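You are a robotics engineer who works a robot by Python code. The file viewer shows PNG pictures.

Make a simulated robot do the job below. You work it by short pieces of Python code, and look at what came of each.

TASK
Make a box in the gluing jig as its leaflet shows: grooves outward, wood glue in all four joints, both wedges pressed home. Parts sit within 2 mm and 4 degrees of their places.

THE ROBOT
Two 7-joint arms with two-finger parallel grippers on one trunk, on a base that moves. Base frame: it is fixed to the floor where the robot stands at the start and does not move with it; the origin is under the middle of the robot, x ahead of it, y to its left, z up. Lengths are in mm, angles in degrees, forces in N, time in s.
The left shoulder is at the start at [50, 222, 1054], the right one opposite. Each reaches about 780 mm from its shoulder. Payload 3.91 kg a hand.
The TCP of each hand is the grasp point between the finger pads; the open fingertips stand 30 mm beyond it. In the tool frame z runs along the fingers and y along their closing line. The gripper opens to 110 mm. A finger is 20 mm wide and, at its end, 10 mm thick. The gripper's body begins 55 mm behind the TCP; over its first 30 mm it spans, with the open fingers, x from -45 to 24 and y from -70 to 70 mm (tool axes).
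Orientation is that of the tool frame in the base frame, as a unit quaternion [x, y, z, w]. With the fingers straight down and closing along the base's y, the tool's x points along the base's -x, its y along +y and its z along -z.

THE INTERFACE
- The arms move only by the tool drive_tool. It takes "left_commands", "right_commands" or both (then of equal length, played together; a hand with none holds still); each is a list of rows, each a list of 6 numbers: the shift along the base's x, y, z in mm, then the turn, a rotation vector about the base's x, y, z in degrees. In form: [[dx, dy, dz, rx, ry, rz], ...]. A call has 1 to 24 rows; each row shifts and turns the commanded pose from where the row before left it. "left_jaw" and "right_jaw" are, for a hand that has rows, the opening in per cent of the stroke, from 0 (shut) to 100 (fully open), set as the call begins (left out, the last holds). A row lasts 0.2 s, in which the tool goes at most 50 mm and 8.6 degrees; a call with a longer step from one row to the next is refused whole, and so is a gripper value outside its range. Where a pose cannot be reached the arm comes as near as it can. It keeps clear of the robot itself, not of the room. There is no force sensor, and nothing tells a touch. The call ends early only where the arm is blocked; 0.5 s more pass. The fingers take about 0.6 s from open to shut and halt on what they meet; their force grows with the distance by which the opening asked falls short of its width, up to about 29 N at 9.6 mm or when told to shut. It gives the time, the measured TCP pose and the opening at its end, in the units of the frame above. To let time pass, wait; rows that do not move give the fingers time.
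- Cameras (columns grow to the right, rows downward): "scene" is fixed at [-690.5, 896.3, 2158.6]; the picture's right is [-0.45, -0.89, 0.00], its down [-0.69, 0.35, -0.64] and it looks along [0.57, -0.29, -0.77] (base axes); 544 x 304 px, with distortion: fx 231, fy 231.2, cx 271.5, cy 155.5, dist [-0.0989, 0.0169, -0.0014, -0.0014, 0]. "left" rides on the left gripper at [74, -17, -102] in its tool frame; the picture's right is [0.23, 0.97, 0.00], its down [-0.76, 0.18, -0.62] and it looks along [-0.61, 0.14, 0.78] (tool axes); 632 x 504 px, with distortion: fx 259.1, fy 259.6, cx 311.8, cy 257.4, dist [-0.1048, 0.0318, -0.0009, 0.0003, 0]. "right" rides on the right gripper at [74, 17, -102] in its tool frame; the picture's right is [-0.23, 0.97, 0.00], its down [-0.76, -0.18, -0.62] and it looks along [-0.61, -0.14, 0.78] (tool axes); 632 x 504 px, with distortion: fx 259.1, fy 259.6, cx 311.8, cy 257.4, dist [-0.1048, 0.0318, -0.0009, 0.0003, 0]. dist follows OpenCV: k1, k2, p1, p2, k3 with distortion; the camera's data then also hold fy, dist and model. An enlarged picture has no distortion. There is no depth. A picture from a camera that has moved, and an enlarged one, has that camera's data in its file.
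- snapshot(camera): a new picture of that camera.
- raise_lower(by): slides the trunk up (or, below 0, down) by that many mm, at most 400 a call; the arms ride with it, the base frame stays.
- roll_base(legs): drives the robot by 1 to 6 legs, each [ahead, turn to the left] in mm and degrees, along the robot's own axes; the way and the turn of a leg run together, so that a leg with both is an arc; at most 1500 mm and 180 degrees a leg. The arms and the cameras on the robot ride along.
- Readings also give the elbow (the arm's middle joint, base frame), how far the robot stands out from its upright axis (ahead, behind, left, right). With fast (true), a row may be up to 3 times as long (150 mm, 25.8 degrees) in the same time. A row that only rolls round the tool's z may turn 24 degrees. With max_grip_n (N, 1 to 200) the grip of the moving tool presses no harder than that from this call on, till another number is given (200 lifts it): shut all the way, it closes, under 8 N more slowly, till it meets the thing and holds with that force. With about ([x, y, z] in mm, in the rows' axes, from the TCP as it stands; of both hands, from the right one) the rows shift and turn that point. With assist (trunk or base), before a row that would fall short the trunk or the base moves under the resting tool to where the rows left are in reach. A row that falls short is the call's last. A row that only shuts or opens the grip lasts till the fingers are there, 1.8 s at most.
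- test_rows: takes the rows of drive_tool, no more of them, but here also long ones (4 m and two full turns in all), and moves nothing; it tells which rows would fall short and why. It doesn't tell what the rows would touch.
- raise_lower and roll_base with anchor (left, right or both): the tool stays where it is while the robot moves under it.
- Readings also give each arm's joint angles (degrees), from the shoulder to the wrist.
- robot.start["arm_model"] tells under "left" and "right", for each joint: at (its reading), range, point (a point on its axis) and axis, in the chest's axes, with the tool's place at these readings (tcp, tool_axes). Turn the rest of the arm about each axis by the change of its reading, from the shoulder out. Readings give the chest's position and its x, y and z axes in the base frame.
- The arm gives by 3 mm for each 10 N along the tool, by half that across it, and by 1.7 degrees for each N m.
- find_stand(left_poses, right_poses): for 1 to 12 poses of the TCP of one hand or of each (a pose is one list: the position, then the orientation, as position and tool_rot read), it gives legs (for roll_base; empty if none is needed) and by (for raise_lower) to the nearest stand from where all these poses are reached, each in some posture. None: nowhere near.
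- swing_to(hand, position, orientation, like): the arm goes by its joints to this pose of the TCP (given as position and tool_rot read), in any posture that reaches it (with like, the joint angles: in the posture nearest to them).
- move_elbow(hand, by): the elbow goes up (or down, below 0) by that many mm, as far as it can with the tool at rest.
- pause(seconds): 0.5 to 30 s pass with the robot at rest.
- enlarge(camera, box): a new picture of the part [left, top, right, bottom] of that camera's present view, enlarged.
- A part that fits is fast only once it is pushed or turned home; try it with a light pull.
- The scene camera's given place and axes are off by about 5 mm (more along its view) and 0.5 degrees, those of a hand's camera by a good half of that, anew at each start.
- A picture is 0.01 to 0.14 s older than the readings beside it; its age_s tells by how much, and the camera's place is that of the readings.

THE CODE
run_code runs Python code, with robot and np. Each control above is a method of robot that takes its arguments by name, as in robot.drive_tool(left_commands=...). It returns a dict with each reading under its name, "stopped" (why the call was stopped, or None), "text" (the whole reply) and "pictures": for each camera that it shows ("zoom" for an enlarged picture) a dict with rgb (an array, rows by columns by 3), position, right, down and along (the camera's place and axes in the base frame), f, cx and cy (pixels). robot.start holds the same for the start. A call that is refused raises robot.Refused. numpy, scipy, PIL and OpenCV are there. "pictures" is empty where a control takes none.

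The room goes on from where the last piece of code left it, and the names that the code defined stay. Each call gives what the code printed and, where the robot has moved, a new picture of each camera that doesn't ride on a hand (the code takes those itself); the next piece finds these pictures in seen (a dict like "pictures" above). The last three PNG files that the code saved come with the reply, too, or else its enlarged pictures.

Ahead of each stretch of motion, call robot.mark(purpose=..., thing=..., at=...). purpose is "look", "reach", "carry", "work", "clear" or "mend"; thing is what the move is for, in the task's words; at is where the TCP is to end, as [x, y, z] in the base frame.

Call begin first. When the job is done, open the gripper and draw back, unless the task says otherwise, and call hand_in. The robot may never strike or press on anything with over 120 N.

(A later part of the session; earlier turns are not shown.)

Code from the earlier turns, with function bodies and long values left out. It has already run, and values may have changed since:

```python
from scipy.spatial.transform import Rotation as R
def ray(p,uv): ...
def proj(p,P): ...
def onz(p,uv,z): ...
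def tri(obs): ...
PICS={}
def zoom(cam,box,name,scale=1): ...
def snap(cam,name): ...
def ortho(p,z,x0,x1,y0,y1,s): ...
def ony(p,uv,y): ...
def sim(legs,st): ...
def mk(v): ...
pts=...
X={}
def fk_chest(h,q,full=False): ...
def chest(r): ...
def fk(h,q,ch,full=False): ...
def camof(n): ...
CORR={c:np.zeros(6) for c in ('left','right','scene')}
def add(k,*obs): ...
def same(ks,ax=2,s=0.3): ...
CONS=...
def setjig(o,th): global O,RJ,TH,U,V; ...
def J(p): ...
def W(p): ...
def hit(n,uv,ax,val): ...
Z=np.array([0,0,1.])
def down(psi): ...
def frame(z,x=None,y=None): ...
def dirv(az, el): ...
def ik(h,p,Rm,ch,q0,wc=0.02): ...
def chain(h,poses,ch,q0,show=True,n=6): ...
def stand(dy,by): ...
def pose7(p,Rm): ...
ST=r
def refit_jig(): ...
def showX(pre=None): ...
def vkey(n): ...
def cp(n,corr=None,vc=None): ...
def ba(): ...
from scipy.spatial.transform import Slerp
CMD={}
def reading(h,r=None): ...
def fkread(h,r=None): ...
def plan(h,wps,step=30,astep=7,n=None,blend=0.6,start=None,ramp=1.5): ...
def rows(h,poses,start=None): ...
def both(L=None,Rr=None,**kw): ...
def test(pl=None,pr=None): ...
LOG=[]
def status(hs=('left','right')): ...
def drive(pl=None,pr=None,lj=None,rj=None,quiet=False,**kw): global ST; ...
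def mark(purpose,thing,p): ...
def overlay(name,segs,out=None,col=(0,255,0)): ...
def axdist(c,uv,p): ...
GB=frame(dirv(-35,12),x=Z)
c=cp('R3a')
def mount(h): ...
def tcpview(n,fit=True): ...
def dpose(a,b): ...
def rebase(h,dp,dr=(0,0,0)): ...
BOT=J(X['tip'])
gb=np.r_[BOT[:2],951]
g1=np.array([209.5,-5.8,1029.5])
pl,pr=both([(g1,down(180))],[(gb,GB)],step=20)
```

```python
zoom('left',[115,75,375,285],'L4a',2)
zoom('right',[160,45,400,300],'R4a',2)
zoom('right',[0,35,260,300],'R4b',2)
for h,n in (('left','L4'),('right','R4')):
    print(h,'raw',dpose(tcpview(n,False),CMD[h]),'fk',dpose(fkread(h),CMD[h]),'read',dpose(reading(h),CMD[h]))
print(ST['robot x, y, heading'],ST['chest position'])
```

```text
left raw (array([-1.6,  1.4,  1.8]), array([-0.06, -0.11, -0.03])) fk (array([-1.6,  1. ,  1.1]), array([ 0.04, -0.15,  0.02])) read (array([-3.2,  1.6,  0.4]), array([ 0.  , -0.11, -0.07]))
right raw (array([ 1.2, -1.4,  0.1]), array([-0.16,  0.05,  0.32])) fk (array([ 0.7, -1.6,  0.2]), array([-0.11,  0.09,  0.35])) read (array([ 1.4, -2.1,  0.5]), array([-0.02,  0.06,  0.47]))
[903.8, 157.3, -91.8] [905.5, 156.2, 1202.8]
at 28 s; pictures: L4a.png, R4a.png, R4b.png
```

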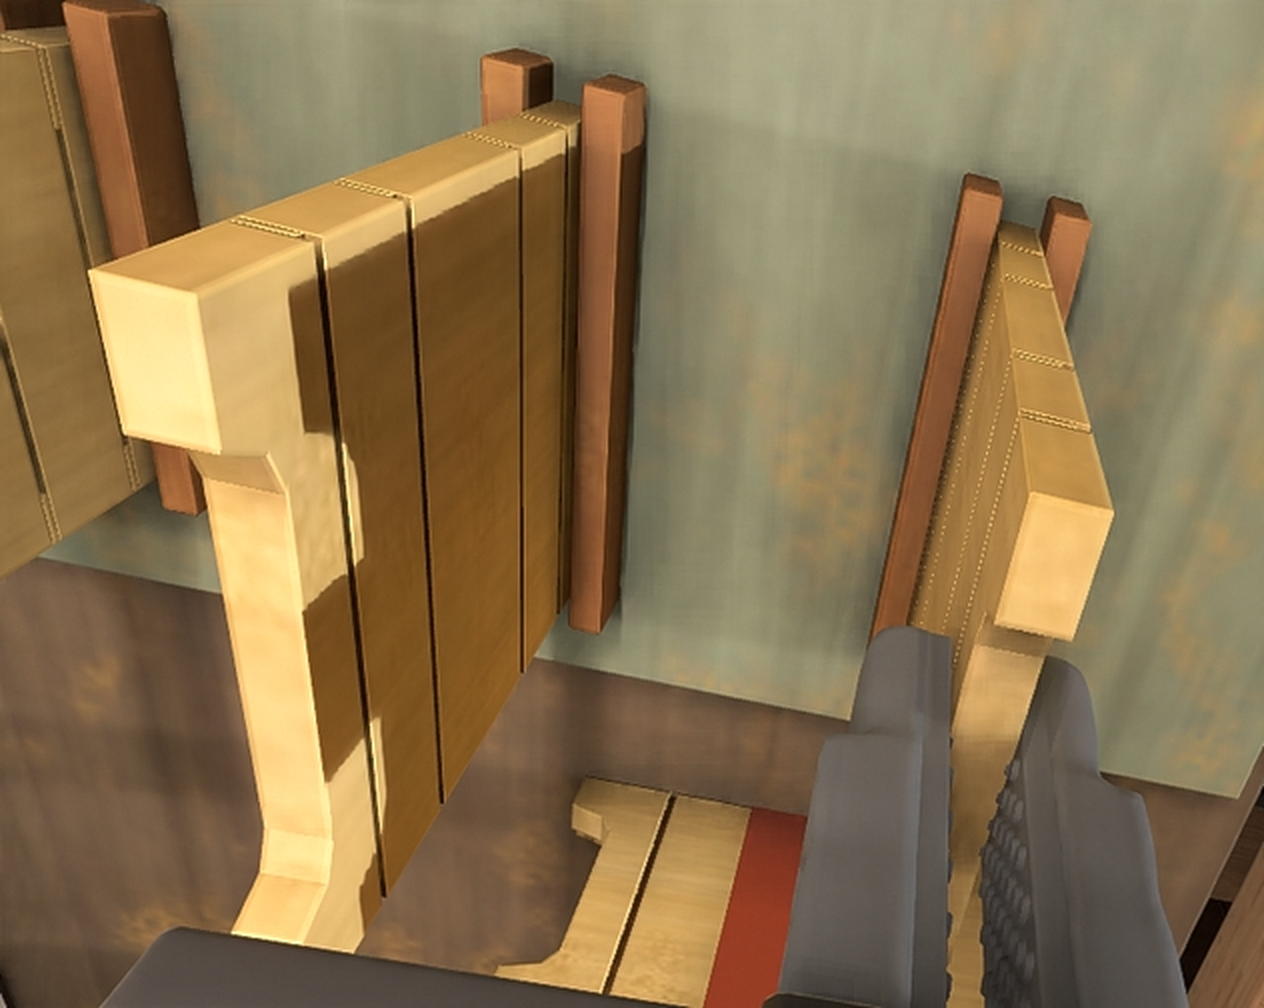

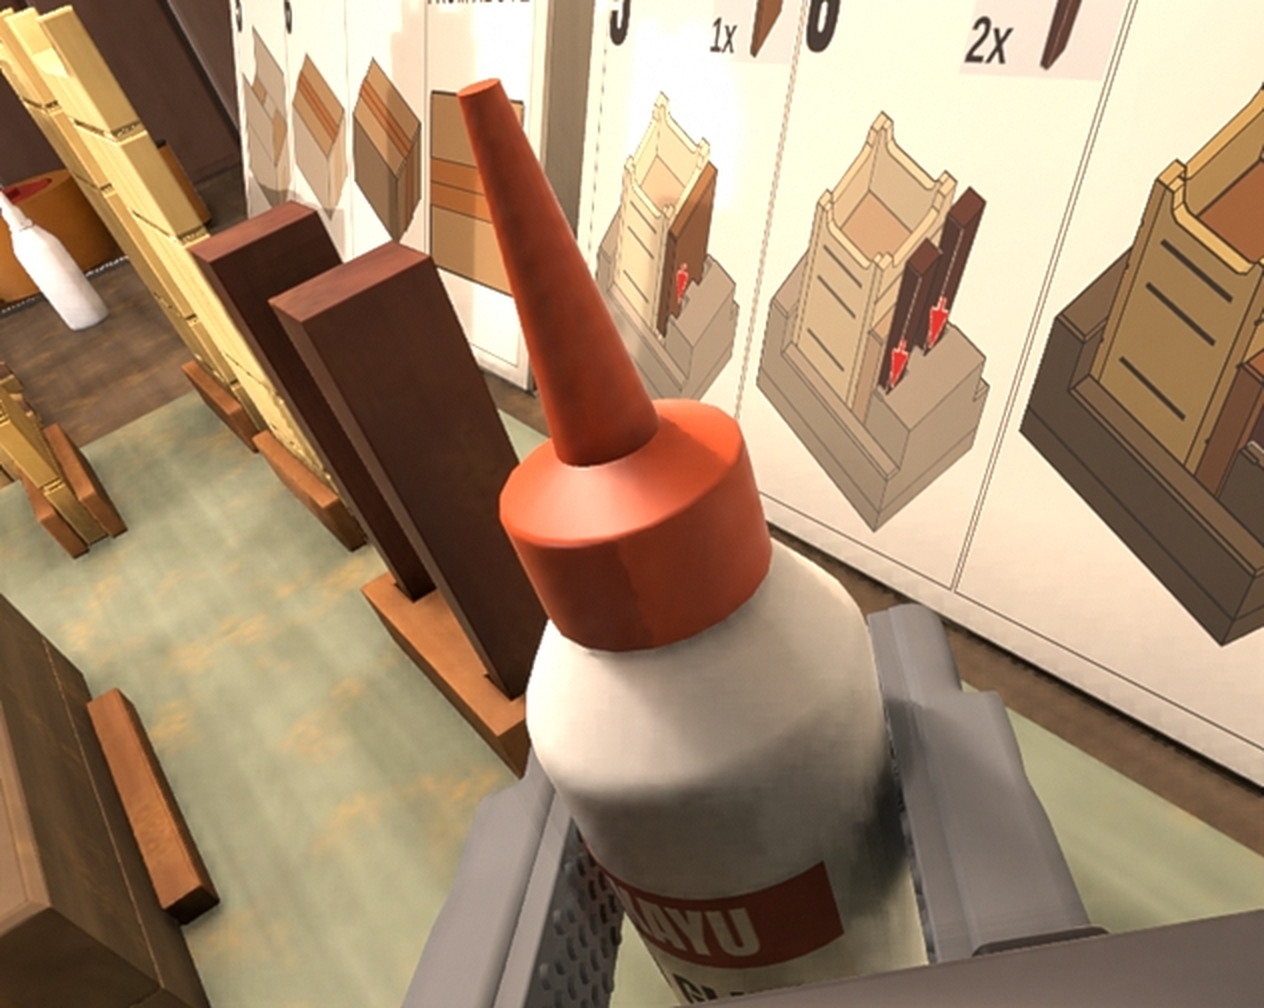

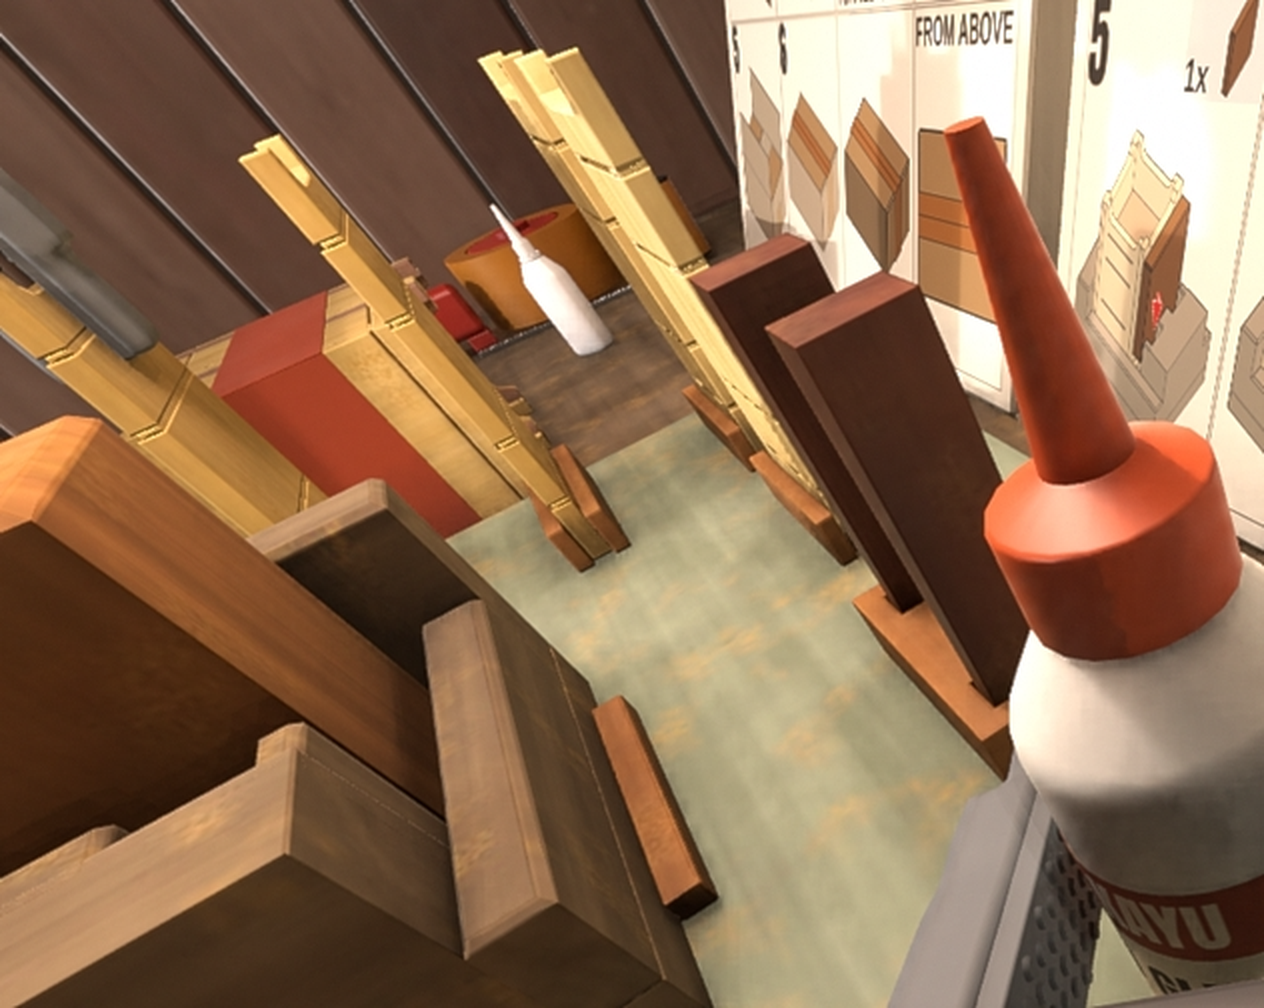

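```python
add('B2_f-',('L4a',(197,292)),('R4b',(238,159)));add('B2_b-',('L4a',(88,270)));add('matFL',('L4a',(1237,798)))
add('h2a',('L3a',(373,68)),('L4a',(583,84)));add('h2b',('L3a',(340,577)),('L4a',(569,627)));add('h2c',('L3a',(371,583)),('L4a',(599,634)));add('h1a',('L3a',(701,158)),('L4a',(963,180)))
add('sb1',('L3a',(340,748)),('L4a',(586,777)));add('sb2',('L3a',(419,766)),('L4a',(672,796)))
add('w1top_f-',('R4a',(298,321)),('R4b',(795,349)));add('w1top_f+',('R4a',(268,301)),('R4b',(765,328)));add('w1top_b-',('R4a',(429,256)));add('w1top_b+',('R4a',(391,241)))
add('w2top_f+',('R4a',(189,248)));add('w2top_f-',('R4a',(206,263)));add('w2top_b-',('R4a',(315,209)));add('w2top_b+',('R4a',(292,200)))
add('wb_b-',('R4b',(286,852)));add('core_b-',('R4b',(36,522)));add('h4_f-bot',('R4b',(843,566)));add('B4_hL_b-',('R4b',(578,48)))
add('lfp',('R3a',(1025,557)),('R4a',(1225,644)),('R2b',(1035,587)),('R2a',(307,750)))
ba();refit_jig()
for h,n in (('left','L4a'),('right','R4a')): print(h,'view',dpose(tcpview(n),CMD[h]))
def totool(T,p): return (W(p)-T[0])@T[1]
TL=tcpview('L4a');TR=tcpview('R4a')
zt=X['B1_f-'][2]
for uv in [(1114,512),(1030,492),(1073,640),(993,623)]:
    p=hit('L4a',uv,2,zt);print(p,totool(TL,p).round(1))
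p=hit('L4a',(1019,416),0,J(X['B1_f-'])[0]);print('g4',p,totool(TL,p).round(1))
for uv in [(1014,356),(1003,276),(1001,242),(1090,428),(1073,367),(1052,287)]:
    p=hit('L4a',uv,0,J(X['B1_f-'])[0]);print(p,totool(TL,p).round(1))
print('B1',[J(X[k]).round(1) for k in ('B1_f-','B1_b-','B1_f+','B1_b+')])
tp=J(X['tip']);print('tip',tp.round(1),totool(TR,tp).round(1),proj(cp('R4a'),X['tip']).round(),'seen 479,88')
```

```text
cost 122.2 n 318 sd [0.67 0.72 0.95 0.08 0.08 0.09 0.51 0.48 1.06 0.06 0.06 0.09]
jig [ 967.58 -270.63    0.  ] -2.06
left view (array([-1.7,  0.6,  2.6]), array([-0.08, -0.15, -0.01]))
right view (array([ 0.4, -0.9, -0.1]), array([-0.07,  0.03,  0.34]))
[ 165.8   -1.2 1032.9] [41.9  4.4 -0.9]
[ 165.7   -9.3 1032.9] [42.  -3.7 -0.9]
[ 179.2   -1.1 1032.9] [28.5  4.5 -0.9]
[ 179.2   -9.4 1032.9] [28.5 -3.8 -0.9]
g4 [ 165.4   -9.6 1011.9] [42.3 -4.  20.1]
[165.4  -9.4 988.4] [42.4 -3.7 43.6]
[165.4  -9.6 943.9] [42.5 -3.9 88.1]
[165.4  -9.3 917. ] [ 42.6  -3.5 115. ]
[ 165.4   -1.6 1010. ] [42.4  4.  22. ]
[165.4  -1.8 986.6] [42.4  3.9 45.4]
[165.4  -1.8 942.6] [42.5  3.9 89.4]
B1 [array([ 165.4,   -1.6, 1032.9]), array([ 165.8,   -9.8, 1033.3]), array([ 252.9,   -1.7, 1032.9]), array([ 253.1,   -9.8, 1033. ])]
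tip [-200.1 -154.7 1030.6] [ 77.7  -0.6 -17.6] [462.  93.] seen 479,88
at 28 s; pictures: none, as the robot has not moved
```

```python
def box(x0,x1,y0,y1,z0,z1,Rm=None,o=(0,0,0)):
    Rm=np.eye(3) if Rm is None else Rm
    return (np.array(o,float)+Rm@np.array([x0+x1,y0+y1,z0+z1])/2,Rm,np.abs(np.array([x1-x0,y1-y0,z1-z0]))/2)
def bpts(b,s=7):
    c,Rm,hf=b;g=[np.linspace(-h,h,max(2,int(2*h/s)+1)) for h in hf];G=np.stack(np.meshgrid(*g,indexing='ij'),-1).reshape(-1,3)
    G=G[(np.abs(np.abs(G)-hf)<1e-6).any(1)];return G@Rm.T+c
def sdf(b,Pn):
    q=np.abs((Pn-b[0])@b[1])-b[2];return np.linalg.norm(np.maximum(q,0),axis=1)+np.minimum(q.max(1),0)
def hand(h,w):
    pm,Am=mount(h);d={}
    for s in (1,-1):
        d['tip%+d'%s]=box(-10,10,s*w/2,s*(w/2+10),8,30);d['fin%+d'%s]=box(-11,11,s*w/2,s*(w/2+17),-25,8);d['base%+d'%s]=box(-15,15,s*w/2,s*(w/2+22),-55,-25)
    d['body']=box(-45,24,-72,72,-135,-55);d['wrist']=box(-50,50,-50,50,-245,-135)
    d['cam']=box(-23,23,-23,23,-26,1,Am,pm);d['brk']=box(24,80,-25,25,-140,-112);return d
MZ=893;FZ=908
ENV={'mat':box(-280,280,-233,85,870,MZ),'shelf':box(-393,700,-448,95,850,882),'core':box(-35.3,35.3,-35.3,35.3,FZ,1010),'fence':box(44.2,70,-61.4,61.4,MZ,970),'railF':box(-109.5,44.2,44.4,61.4,MZ,940),'railB':box(-109.5,44.2,-61.4,-44.4,MZ,940),'wblock':box(-109.5,-62.5,-44.4,44.4,MZ,970),
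'caul':box(-197.2,-181.6,-38.6,48.6,MZ,988),'w1':box(-103.3,-84.8,-177,-153,MZ,997),'w2':box(-44.2,-25.3,-177,-153,MZ,997),'whold':box(-105,-15,-185,-145,MZ,913),
'B2':box(165.6,253.5,-89.6,-81.4,MZ,1033),'B3':box(173.9,245.6,-169.6,-161.4,MZ,1033),'B4':box(53.5,125.5,-169.5,-161,MZ,1033),'bundle':box(290,480,-110,50,882,990),'upper':box(-393,900,-448,-48,1406,1430),'tray':box(-385,-290,-50,85,882,915),
'leaf':box(-340,450,-8,0,0,310,R.from_euler('x',30,degrees=True).as_matrix(),(0,-255,882)),'bench':box(265,900,150,1400,800,900)}
HELD={'left':{'board':box(-45.4,42.2,-4.05,4.05,-0.9,138.1)},'right':{}}
NOZ=np.array([78,0.6,-17.6]);bax=np.array([np.cos(np.radians(12)),0,-np.sin(np.radians(12))]);Rb=frame(bax,y=[0,1,0])
BOTB={'bottle':box(-19,19,-19,19,-138,-42,Rb,NOZ),'cap':box(-11,11,-11,11,-42,-26,Rb,NOZ),'noz':box(-3,3,-3,3,-26,-8,Rb,NOZ),'noztip':box(-1,1,-1,1,-8,0,Rb,NOZ)}
HELD['right']=BOTB
def tojig(T): return J(T[0]),RJ.T@T[1]
def check(pl=None,pr=None,wl=None,wr=None,lim=20,sub=2,skip=()):
    n=len(pl or pr);res={}
    M={h:{**hand(h,w if w is not None else ST[h+'_gripper_width']),**HELD[h]} for h,w in (('left',wl),('right',wr))}
    Pt={h:{k:bpts(b) for k,b in M[h].items()} for h in M}
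    seq={'left':[CMD['left']]+(pl or [CMD['left']]*n),'right':[CMD['right']]+(pr or [CMD['right']]*n)}
    for i in range(n):
      for f in np.arange(1,sub+1)/sub:
        T={}
        for h in M:
            a,b=seq[h][i],seq[h][i+1];T[h]=tojig((a[0]+(b[0]-a[0])*f,R.from_rotvec(R.from_matrix(b[1]@a[1].T).as_rotvec()*f).as_matrix()@a[1]))
        for h,mv in (('left',pl),('right',pr)):
            if not mv:continue
            o='left' if h=='right' else 'right'
            tg=dict(ENV);tg.update({o[0].upper()+':'+k:(T[o][1]@b[0]+T[o][0],T[o][1]@b[1],b[2]) for k,b in M[o].items()})
            for k,Pn in Pt[h].items():
                cb=T[h][1]@M[h][k][0]+T[h][0];rad=np.linalg.norm(M[h][k][2]);Q=None
                for e,b in tg.items():
                    if e in skip or sdf(b,cb[None])[0]>rad+lim:continue
                    if Q is None:Q=Pn@T[h][1].T+T[h][0]
                    d=sdf(b,Q).min();key=(h[0].upper()+':'+k,e)
                    if d<lim and d<res.get(key,(99,))[0]:res[key]=(round(float(d),1),round(float(i+f),1))
    print('clearance',sorted([(v,k) for k,v in res.items()])[:14])
rebase('left',(-1.8,0.9,1.5),(-0.03,-0.13,0));rebase('right',(0.7,-1.3,0.1),(-0.07,0.05,0.35))
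GL=frame(dirv(-160,0),y=-Z);gl=np.array([-45,-30,1140.])
def onboard(x,z,h,T=None,face=-4.05):
    p,Rm=T or (gl,GL);return p+Rm@np.array([x,face-h,z])
def pour(roll,az=-58,beta=22):
    return frame(dirv(az,beta),x=Z)@R.from_euler('z',-roll,degrees=True).as_matrix()
def atnoz(p,Rm,*a): return (np.array(p)-Rm@NOZ,Rm)+a
print(pour(90)[:,0].round(2),'bottle axis',(pour(160)@bax).round(2))
for x in (38.15,-41.35):
  for z in (12,130):
    w=atnoz(onboard(x,z,3),pour(160));sv=dict(CMD);CMD['left']=(W(gl),RJ@GL);CMD['right']=(W(w[0]),RJ@w[1]);print(x,z,w[0].round());check(None,[CMD['right']],sub=1,lim=30);CMD.update(sv)
```

```text
[0.85 0.53 0.  ] bottle axis [-0.    0.63 -0.77]
38.15 12 [ -69.  -50. 1208.]
clearance [((2.1, 1.0), ('R:noztip', 'L:board')), ((5.1, 1.0), ('R:cap', 'L:fin-1')), ((5.4, 1.0), ('R:cap', 'L:tip-1')), ((6.6, 1.0), ('R:noz', 'L:board')), ((10.8, 1.0), ('R:bottle', 'L:tip-1')), ((11.2, 1.0), ('R:bottle', 'L:fin-1')), ((12.9, 1.0), ('R:noz', 'L:fin-1')), ((13.6, 1.0), ('R:cap', 'L:board')), ((15.2, 1.0), ('R:noz', 'L:tip-1')), ((19.1, 1.0), ('R:bottle', 'L:board')), ((21.2, 1.0), ('R:cap', 'L:tip+1')), ((22.1, 1.0), ('R:noztip', 'L:fin-1')), ((22.5, 1.0), ('R:noztip', 'L:tip-1')), ((25.0, 1.0), ('R:noz', 'L:tip+1'))]
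38.15 130 [-180.  -90. 1208.]
clearance [((2.1, 1.0), ('R:noztip', 'L:board')), ((6.6, 1.0), ('R:noz', 'L:board')), ((14.6, 1.0), ('R:cap', 'L:board')), ((22.7, 1.0), ('R:bottle', 'L:board'))]
-41.35 12 [ -42. -124. 1208.]
clearance [((2.1, 1.0), ('R:noztip', 'L:board')), ((7.4, 1.0), ('R:noz', 'L:board')), ((10.0, 1.0), ('R:cam', 'L:board')), ((18.0, 1.0), ('R:cam', 'L:fin-1')), ((19.2, 1.0), ('R:cam', 'L:tip-1')), ((20.9, 1.0), ('R:cam', 'L:base-1')), ((23.2, 1.0), ('R:cap', 'L:board')), ((27.4, 1.0), ('R:cam', 'L:tip+1')), ((28.0, 1.0), ('R:body', 'L:body')), ((28.5, 1.0), ('R:brk', 'L:board')), ((29.7, 1.0), ('R:noztip', 'L:fin-1'))]
-41.35 130 [-153. -165. 1208.]
clearance [((2.1, 1.0), ('R:noztip', 'L:board')), ((7.4, 1.0), ('R:noz', 'L:board')), ((10.0, 1.0), ('R:cam', 'L:board')), ((24.3, 1.0), ('R:cap', 'L:board'))]
at 28 s; pictures: none, as the robot has not moved
```

```python
ML={**hand('left',8),**HELD['left']};MR={**hand('right',39),**{k:v for k,v in BOTB.items() if k not in('noz','noztip')}};PR={k:bpts(b,8) for k,b in MR.items()}
out=[]
for az in (-55,-65,-75,-85):
  for be in (14,18,22,26):
    for ro in (140,150,160):
      Rm=pour(ro,az,be);m=(99,'','')
      for x in (38.15,-41.35):
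        for z in (10,130):
            p=atnoz(onboard(x,z,3),Rm)[0]
            for k,Pn in PR.items():
                Q=((Pn@Rm.T+p)-gl)@GL
                for e,b in ML.items():
                    m=min(m,(round(sdf(b,Q).min(),1),k,e))
      out.append((m,az,be,ro,round(np.degrees(np.arccos(-(Rm@bax)[2])))))
for o in sorted(out,reverse=True)[:25]:print(o)
```

```text
((np.float64(8.0), 'cam', 'board'), -75, 18, 140, 50)
((np.float64(7.7), 'cap', 'tip-1'), -65, 18, 140, 50)
((np.float64(7.7), 'cap', 'fin-1'), -75, 22, 150, 45)
((np.float64(6.8), 'cap', 'fin-1'), -75, 26, 150, 48)
((np.float64(6.8), 'cap', 'board'), -75, 22, 140, 52)
((np.float64(6.8), 'cam', 'board'), -65, 18, 150, 42)
((np.float64(6.3), 'cap', 'tip-1'), -65, 22, 140, 52)
((np.float64(5.5), 'cap', 'board'), -75, 26, 140, 54)
((np.float64(5.4), 'cam', 'board'), -75, 18, 150, 42)
((np.float64(5.3), 'cam', 'board'), -65, 18, 160, 36)
((np.float64(5.0), 'cap', 'tip-1'), -65, 26, 140, 54)
((np.float64(4.9), 'cam', 'board'), -55, 18, 160, 36)
((np.float64(4.8), 'cap', 'fin-1'), -65, 22, 150, 45)
((np.float64(4.7), 'cap', 'fin-1'), -65, 22, 160, 39)
((np.float64(4.7), 'cap', 'fin-1'), -75, 22, 160, 39)
((np.float64(4.4), 'cap', 'tip-1'), -55, 22, 160, 39)
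((np.float64(4.1), 'cam', 'board'), -75, 18, 160, 36)
((np.float64(4.0), 'cap', 'tip-1'), -55, 18, 150, 42)
((np.float64(3.8), 'cap', 'tip-1'), -55, 18, 140, 50)
((np.float64(3.6), 'cam', 'board'), -55, 14, 140, 47)
((np.float64(3.6), 'cam', 'board'), -65, 14, 140, 47)
((np.float64(3.0), 'cap', 'tip-1'), -55, 22, 150, 45)
((np.float64(3.0), 'cap', 'fin-1'), -65, 26, 150, 48)
((np.float64(2.9), 'cap', 'fin-1'), -75, 26, 160, 43)
((np.float64(2.8), 'cap', 'tip-1'), -55, 26, 160, 43)
at 28 s; pictures: none, as the robot has not moved
```

```python
PN=pour(160,-62,12)
def mixR(A,B,t): return Slerp([0,1],R.from_matrix([A,B]))(t).as_matrix()
g1n=J(CMD['left'][0]);gbn=J(CMD['right'][0])
Lw=[(g1n+[0,0,28],down(180),14),((175,-5,1100),mixR(down(180),GL,.12)),((60,-12,1145),mixR(down(180),GL,.65)),(gl,GL)]
s0_=onboard(38.15,12,25)
Rw=[(gbn+[0,0,40],GB,20),((-235,-110,1130),pour(20,-42,12)),((-205,-70,1230),pour(80,-52,12)),atnoz(s0_+[-45,0,30],pour(130,-60,12)),atnoz(s0_,PN)]
pr=plan('right',Rw,step=40,astep=7.5);pl=plan('left',Lw,step=40,astep=7);print(len(pl),len(pr))
pl=pl+[pl[-1]]*(len(pr)-len(pl))
check(pl,pr,wl=8,lim=25);test(pl,pr)
```

```text
20 26
clearance [((2.1, 0.5), ('L:board', 'mat')), ((3.3, 0.5), ('R:bottle', 'mat')), ((6.4, 8.5), ('L:board', 'core')), ((13.1, 0.5), ('L:board', 'shelf')), ((14.3, 0.5), ('R:bottle', 'shelf')), ((18.5, 0.5), ('R:wrist', 'tray')), ((19.0, 6.5), ('L:board', 'fence')), ((21.9, 0.5), ('R:body', 'tray')), ((22.6, 7.0), ('L:board', 'B2')), ((24.2, 3.0), ('R:body', 'caul')), ((24.3, 26.0), ('R:noztip', 'L:board')), ((24.4, 26.0), ('L:board', 'R:noztip'))]
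26 rows: every row is in reach
at 28 s; pictures: scene
```

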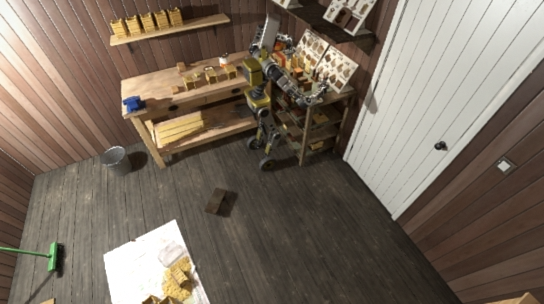

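```python
print(ST['left_gripper_width'],ST['right_gripper_width'])
Lw=[(g1n+[0,0,30],down(180),15),((185,5,1125),mixR(down(180),GL,.15)),((70,5,1165),mixR(down(180),GL,.68)),(gl,GL)]
pr=plan('right',Rw,step=44,astep=7.9,n=24);pl=plan('left',Lw,step=40,astep=7,n=20)
pl=pl+[pl[-1]]*(len(pr)-len(pl))
print(np.abs(np.linalg.norm(np.array(rows('right',pr))[:,3:],axis=1)).max(),np.linalg.norm(np.array(rows('right',pr))[:,:3],axis=1).max())
check(pl,pr,wl=8,lim=25);test(pl,pr)
print([ (J(p)-g1n).round(1) for p,_ in pl[:5]])
```

```text
6.5 39.3
8.004273353483724 44.26622476557301
clearance [((2.2, 0.5), ('L:board', 'mat')), ((3.5, 0.5), ('R:bottle', 'mat')), ((13.2, 0.5), ('L:board', 'shelf')), ((14.5, 0.5), ('R:bottle', 'shelf')), ((18.6, 0.5), ('R:wrist', 'tray')), ((22.0, 0.5), ('R:body', 'tray')), ((24.0, 3.0), ('R:body', 'caul')), ((24.3, 24.0), ('R:noztip', 'L:board')), ((24.4, 24.0), ('L:board', 'R:noztip'))]
24 rows: every row is in reach
[array([-0. ,  0. ,  4.8]), array([-0.2,  0.1, 18.2]), array([-3.1,  1.4, 36.1]), array([-10.7,   4.9,  60. ]), array([-20.3,   8.5,  83.3])]
at 28 s; pictures: scene
```

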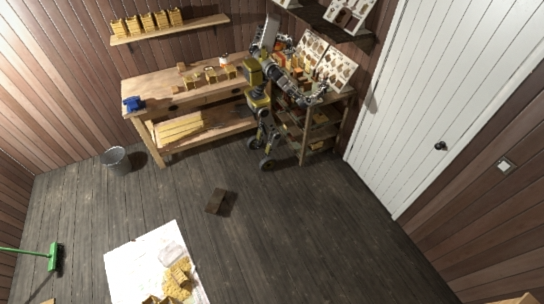

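```python
def drive(pl=None,pr=None,lj=None,rj=None,quiet=False,**kw):
    global ST
    n=len(pl or pr)
    for i in range(0,n,24):
        a=dict(kw)
        if pl:
            a['left_commands']=rows('left',pl[i:i+24])
            if lj is not None:a['left_jaw']=lj
        if pr:
            a['right_commands']=rows('right',pr[i:i+24])
            if rj is not None:a['right_jaw']=rj
        r=robot.drive_tool(**a);ST=r
        if pl:CMD['left']=pl[i:i+24][-1]
        if pr:CMD['right']=pr[i:i+24][-1]
        LOG.append((r['t'],{h:(CMD[h],reading(h),fkread(h)) for h in CMD}))
        extra=[k for k in r if k not in robot.start and 'joints allow' not in k]
        if r['stopped'] or extra:
            print('!!',r['stopped'],[(k,r[k]) for k in extra]);break
    if not quiet:
        print('t',r['t'],'chest',r['chest position']);status([h for h,p in (('left',pl),('right',pr)) if p])
    return r
mark('carry','first wide board and wood glue bottle',gl)
drive(pl,pr)
snap('left','L5');snap('right','R5');zoom('scene',[270,25,350,85],'S5',2)
```

```text
t 32.8 chest [905.5, 155.6, 1198.7]
left at [ -43.2  -32.4 1138.5] -cmd [ 1.8 -2.4 -1.5] [-0.05 -0.36  0.  ] w 6.5 q [  60.   52.  -65.  115.  -51.   14. -145.] elb [ 369.  201. 1104.]
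right at [ -76.7  -39.5 1237.6] -cmd [1.4 0.2 0.7] [-0.17 -0.22  0.21] w 39.3 q [ 101.   35.  -84.  128. -150.   67.  -80.] elb [-452.  121. 1251.]
at 33 s; pictures: scene, L5.png, R5.png, S5.png
```

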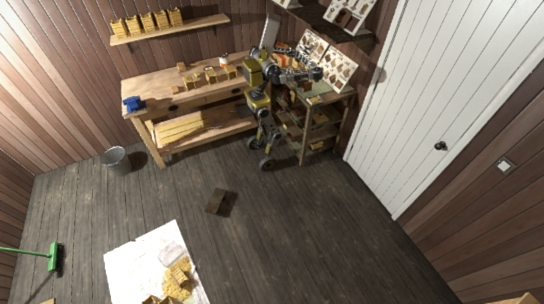

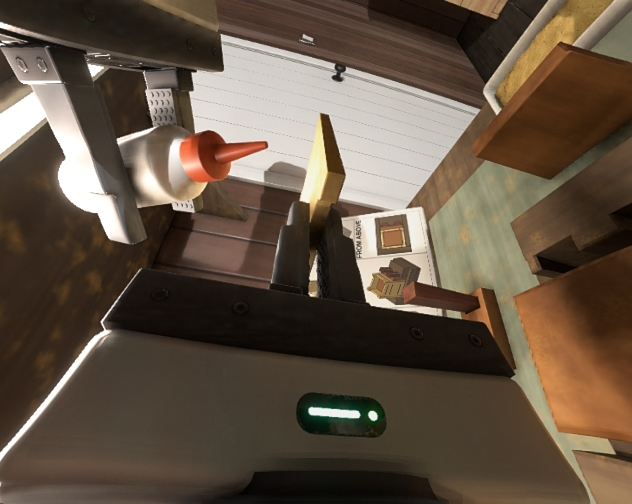

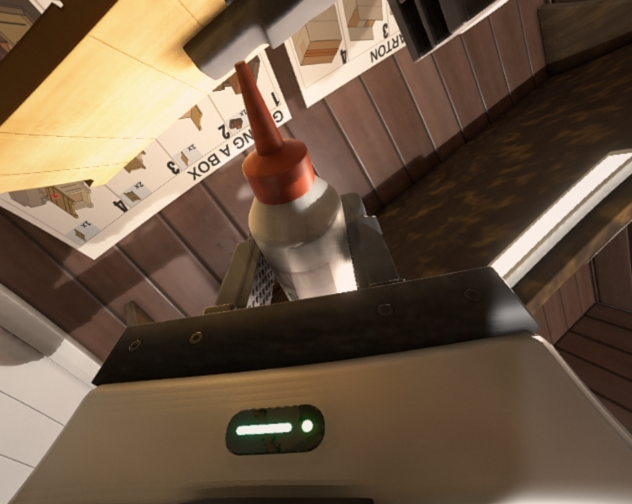

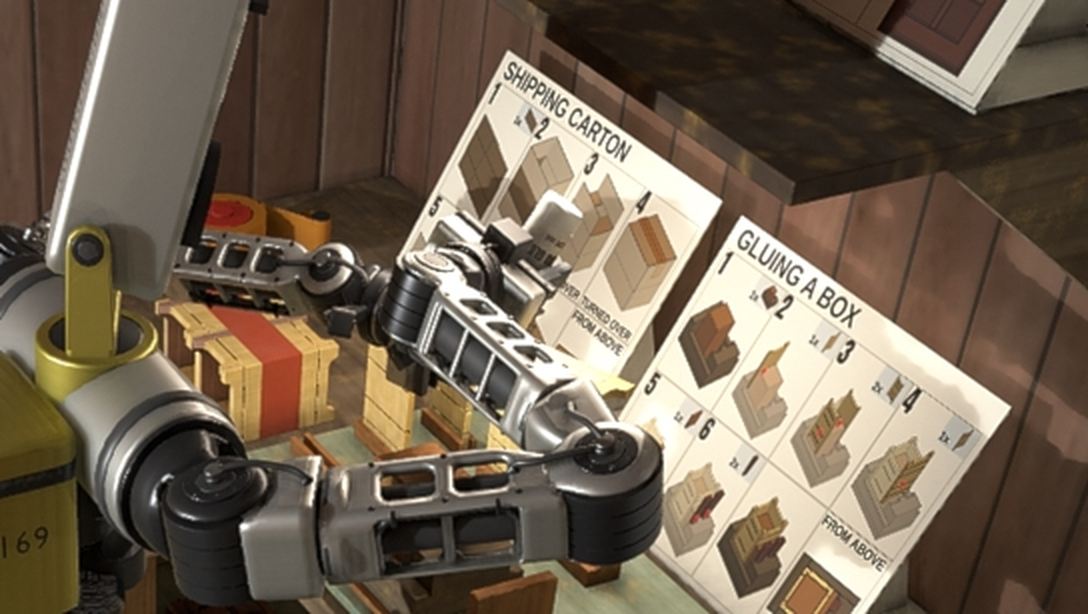

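```python
zoom('left',[220,95,370,225],'L5a',2)
zoom('right',[0,0,330,220],'R5a',2)
def boxsegs(b,T=None):
    c,Rm,hf=b;import itertools
    cs={s:c+Rm@(hf*np.array(s)) for s in itertools.product((-1,1),repeat=3)}
    if T is not None: cs={s:T[0]+T[1]@p for s,p in cs.items()}
    return [(cs[a],cs[b_]) for a in cs for b_ in cs if a<b_ and sum(x!=y for x,y in zip(a,b_))==1]
TL=tojig(tcpview('L5a'));TR=tojig(tcpview('R5a'))
tip=TR[0]+TR[1]@NOZ;print('tip in left tool',((tip-TL[0])@TL[1]).round(1),proj(cp('L5a'),W(tip)).round(),proj(cp('R5a'),W(tip)).round())
for n in ('L5a','R5a'): overlay(n,boxsegs(HELD['left']['board'],TL)+[(tip,tip+TR[1]@bax*5)])
```

```text
tip in left tool [ 44.8 -30.6  12.3] [435. 375.] [924. 261.]
at 33 s; pictures: L5a.png, R5a.png
```

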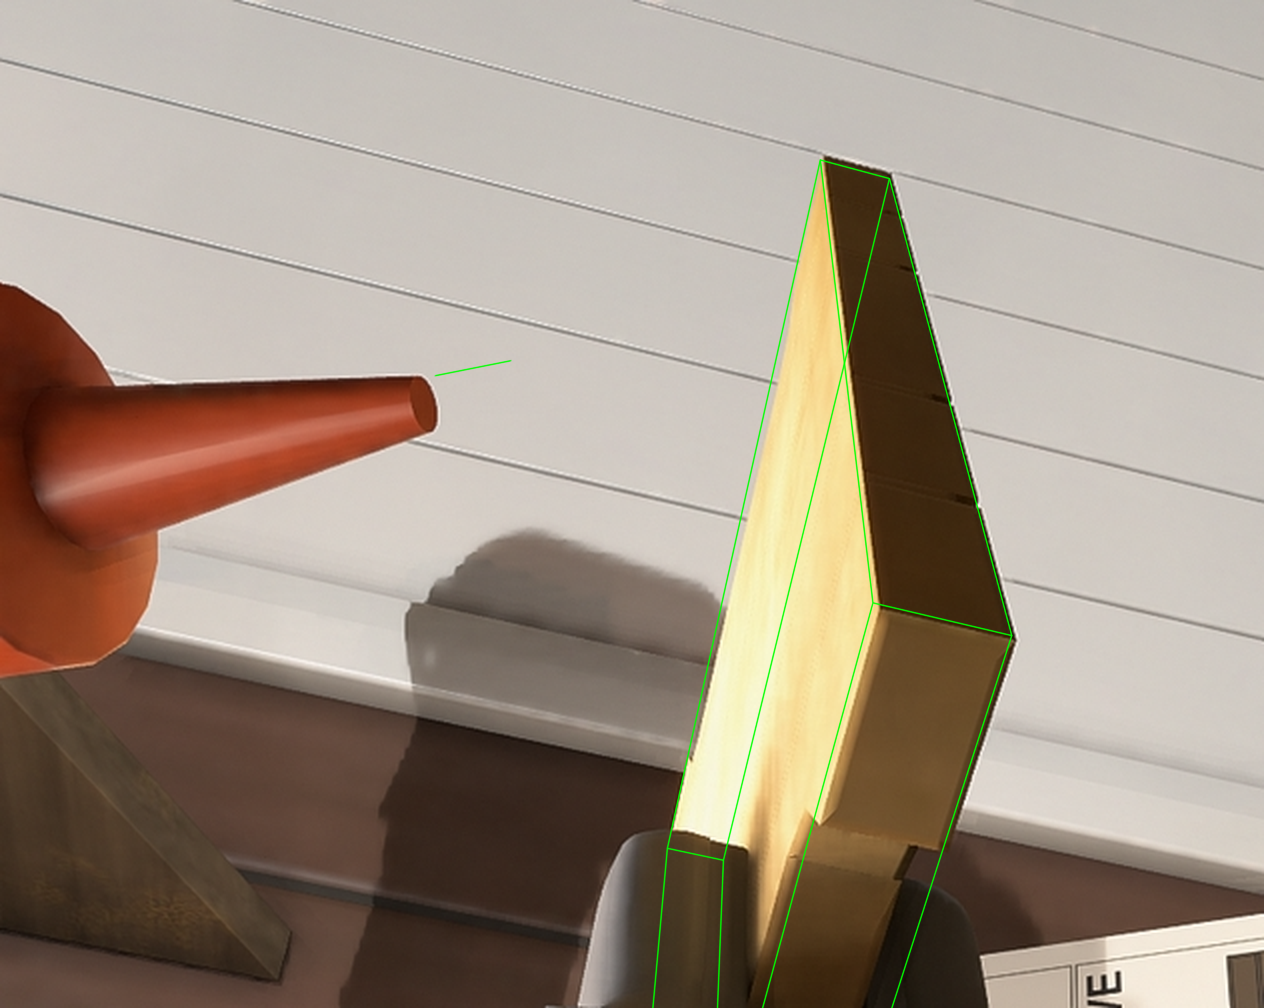

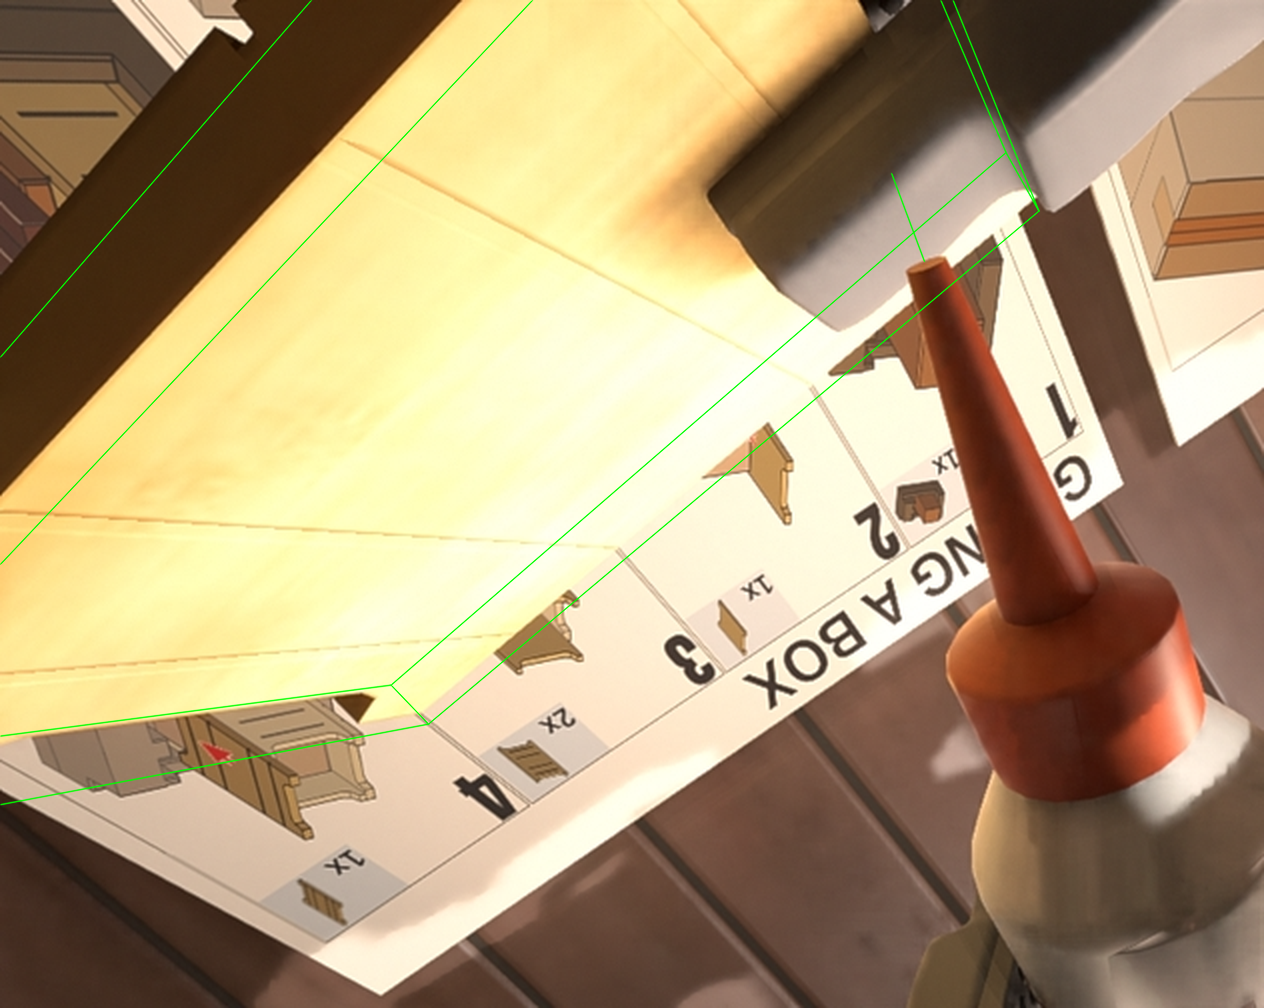

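```python
def camtool(n):
    """camera of picture n in its own tool frame"""
    h=camof(n);pm,Am=mount(h);c=CORR[h];q=dict(PICS[n]);q['position']=pm+Am@c[:3];q['right'],q['down'],q['along']=(Am@R.from_rotvec(np.radians(c[3:])).as_matrix()).T;return q
def toolhit(n,uv,ax,val):
    c=camtool(n);d=ray(c,uv);return c['position']+d*(val-c['position'][ax])/d[ax]
def avgpose(h,n=None):
    L=[reading(h)]+([tcpview(n,False)] if n else [])
    return tojig((np.mean([a[0] for a in L],0),R.from_matrix([a[1] for a in L]).mean().as_matrix()))
def tipkin(nl=None,nr=None):
    TL=avgpose('left',nl);TR=avgpose('right',nr);return (TR[0]+TR[1]@NOZ-TL[0])@TL[1]
tk=tipkin('L5a','R5a');tv=toolhit('L5a',(424,404),2,tk[2]);print(tk.round(1),tv.round(1))
def nozcmd(): T=tojig(CMD['right']);return T[0]+T[1]@NOZ
tgt=np.array([37.8,-4.05-4,9.]);d=GL@(tgt-tv);print(d.round(1))
pr=plan('right',[atnoz(nozcmd()+d,PN)],step=10);check(None,pr)
mark('work','wood glue on the first wide board',J(pr[-1][0]))
drive(None,pr)
zoom('left',[220,95,370,225],'L6a',2);zoom('right',[100,0,330,160],'R6a',2)
print(tipkin('L6a','R6a').round(1))
```

```text
[ 42.6 -31.   11.7] [ 43.2 -31.   11.7]
[  4.4  -4.1 -22.9]
clearance [((1.3, 4.0), ('R:noztip', 'L:board')), ((5.8, 4.0), ('R:cap', 'L:fin-1')), ((6.7, 4.0), ('R:noz', 'L:board')), ((7.1, 4.0), ('R:cap', 'L:tip-1')), ((12.1, 4.0), ('R:noz', 'L:fin-1')), ((13.5, 4.0), ('R:noz', 'L:tip-1')), ((15.8, 4.0), ('R:bottle', 'L:tip-1')), ((16.3, 4.0), ('R:cap', 'L:board')), ((16.5, 4.0), ('R:bottle', 'L:fin-1')), ((17.6, 4.0), ('R:noztip', 'L:fin-1')), ((18.3, 4.0), ('R:noztip', 'L:tip-1'))]
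t 34.0 chest [905.4, 155.7, 1198.7]
right at [ -72.3  -44.1 1215.5] -cmd [ 1.4 -0.3  1.5] [-0.23 -0.33  0.37] w 39.3 q [  98.   34.  -86.  128. -155.   67.  -78.] elb [-449.  119. 1236.]
[36.3 -8.9  9.1]
at 34 s; pictures: scene, L6a.png, R6a.png
```

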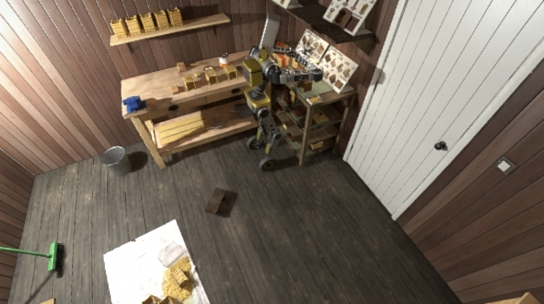

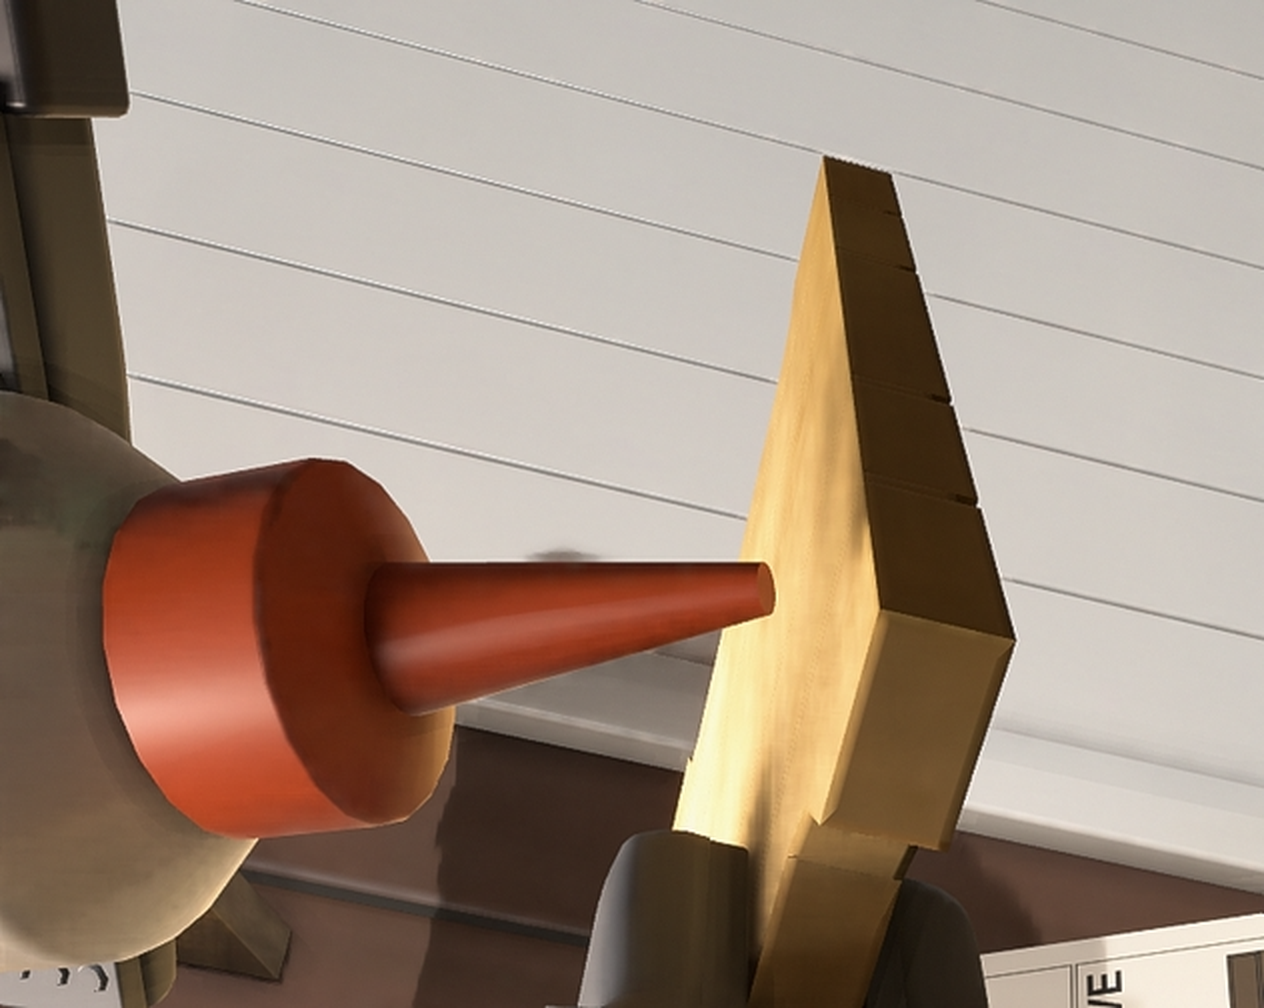

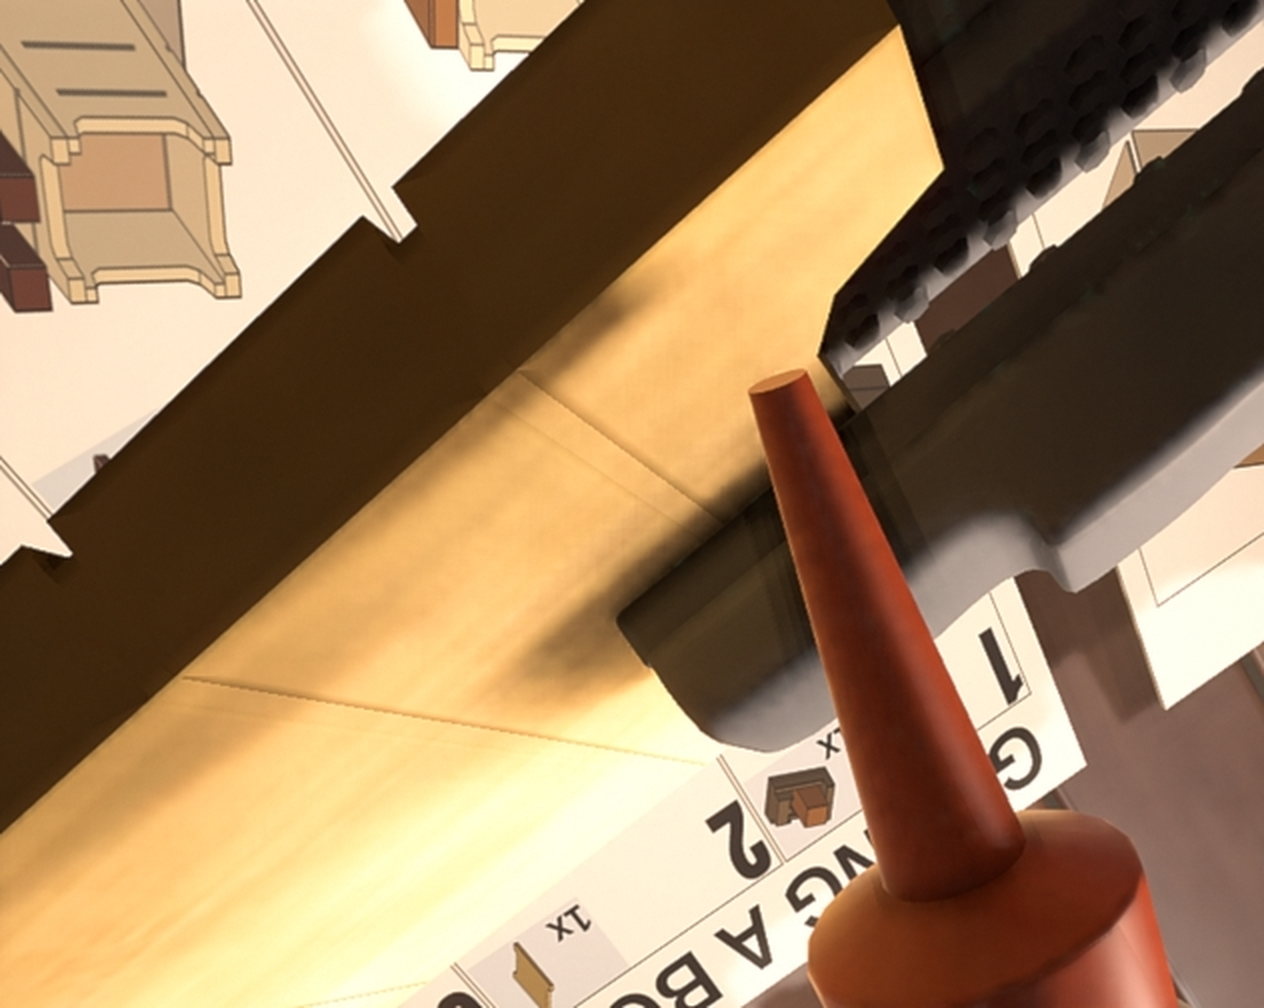

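```python
tv=toolhit('L6a',(766,588),2,9.0);print(tv.round(1))
def line(d,n,Rm=None):
    p0,R0=CMD['right'];return [(p0+RJ@np.array(d)*(i+1)/n,R0) for i in range(n)]
d=GL@np.array([37.8-tv[0],-7.2-tv[1],12])
mark('work','wood glue on the first wide board',J(CMD['right'][0])+d)
r=drive(None,line(d,5),rj=0,max_grip_n=15);w1=r['right_gripper_width']
r=drive(None,line(GL@[0,0,2.],1),rj=0,max_grip_n=5)
zoom('left',[260,95,370,190],'L7a',2);zoom('right',[150,0,330,140],'R7a',2)
```

```text
[38.2 -9.2  9. ]
t 35.3 chest [905.4, 155.6, 1198.7]
right at [ -85.   -46.7 1212.9] -cmd [-0.1  1.6  1. ] [-0.24 -0.2   0.28] w 39.0 q [  98.   37.  -86.  128. -156.   65.  -79.] elb [-461.  126. 1231.]
t 36.0 chest [905.5, 155.6, 1198.7]
right at [ -85.2  -49.1 1212.9] -cmd [ 1.6 -0.1  1. ] [-0.04 -0.34  0.34] w 39.3 q [  98.   37.  -86.  128. -156.   65.  -79.] elb [-465.  129. 1234.]
at 36 s; pictures: scene, L7a.png, R7a.png
```

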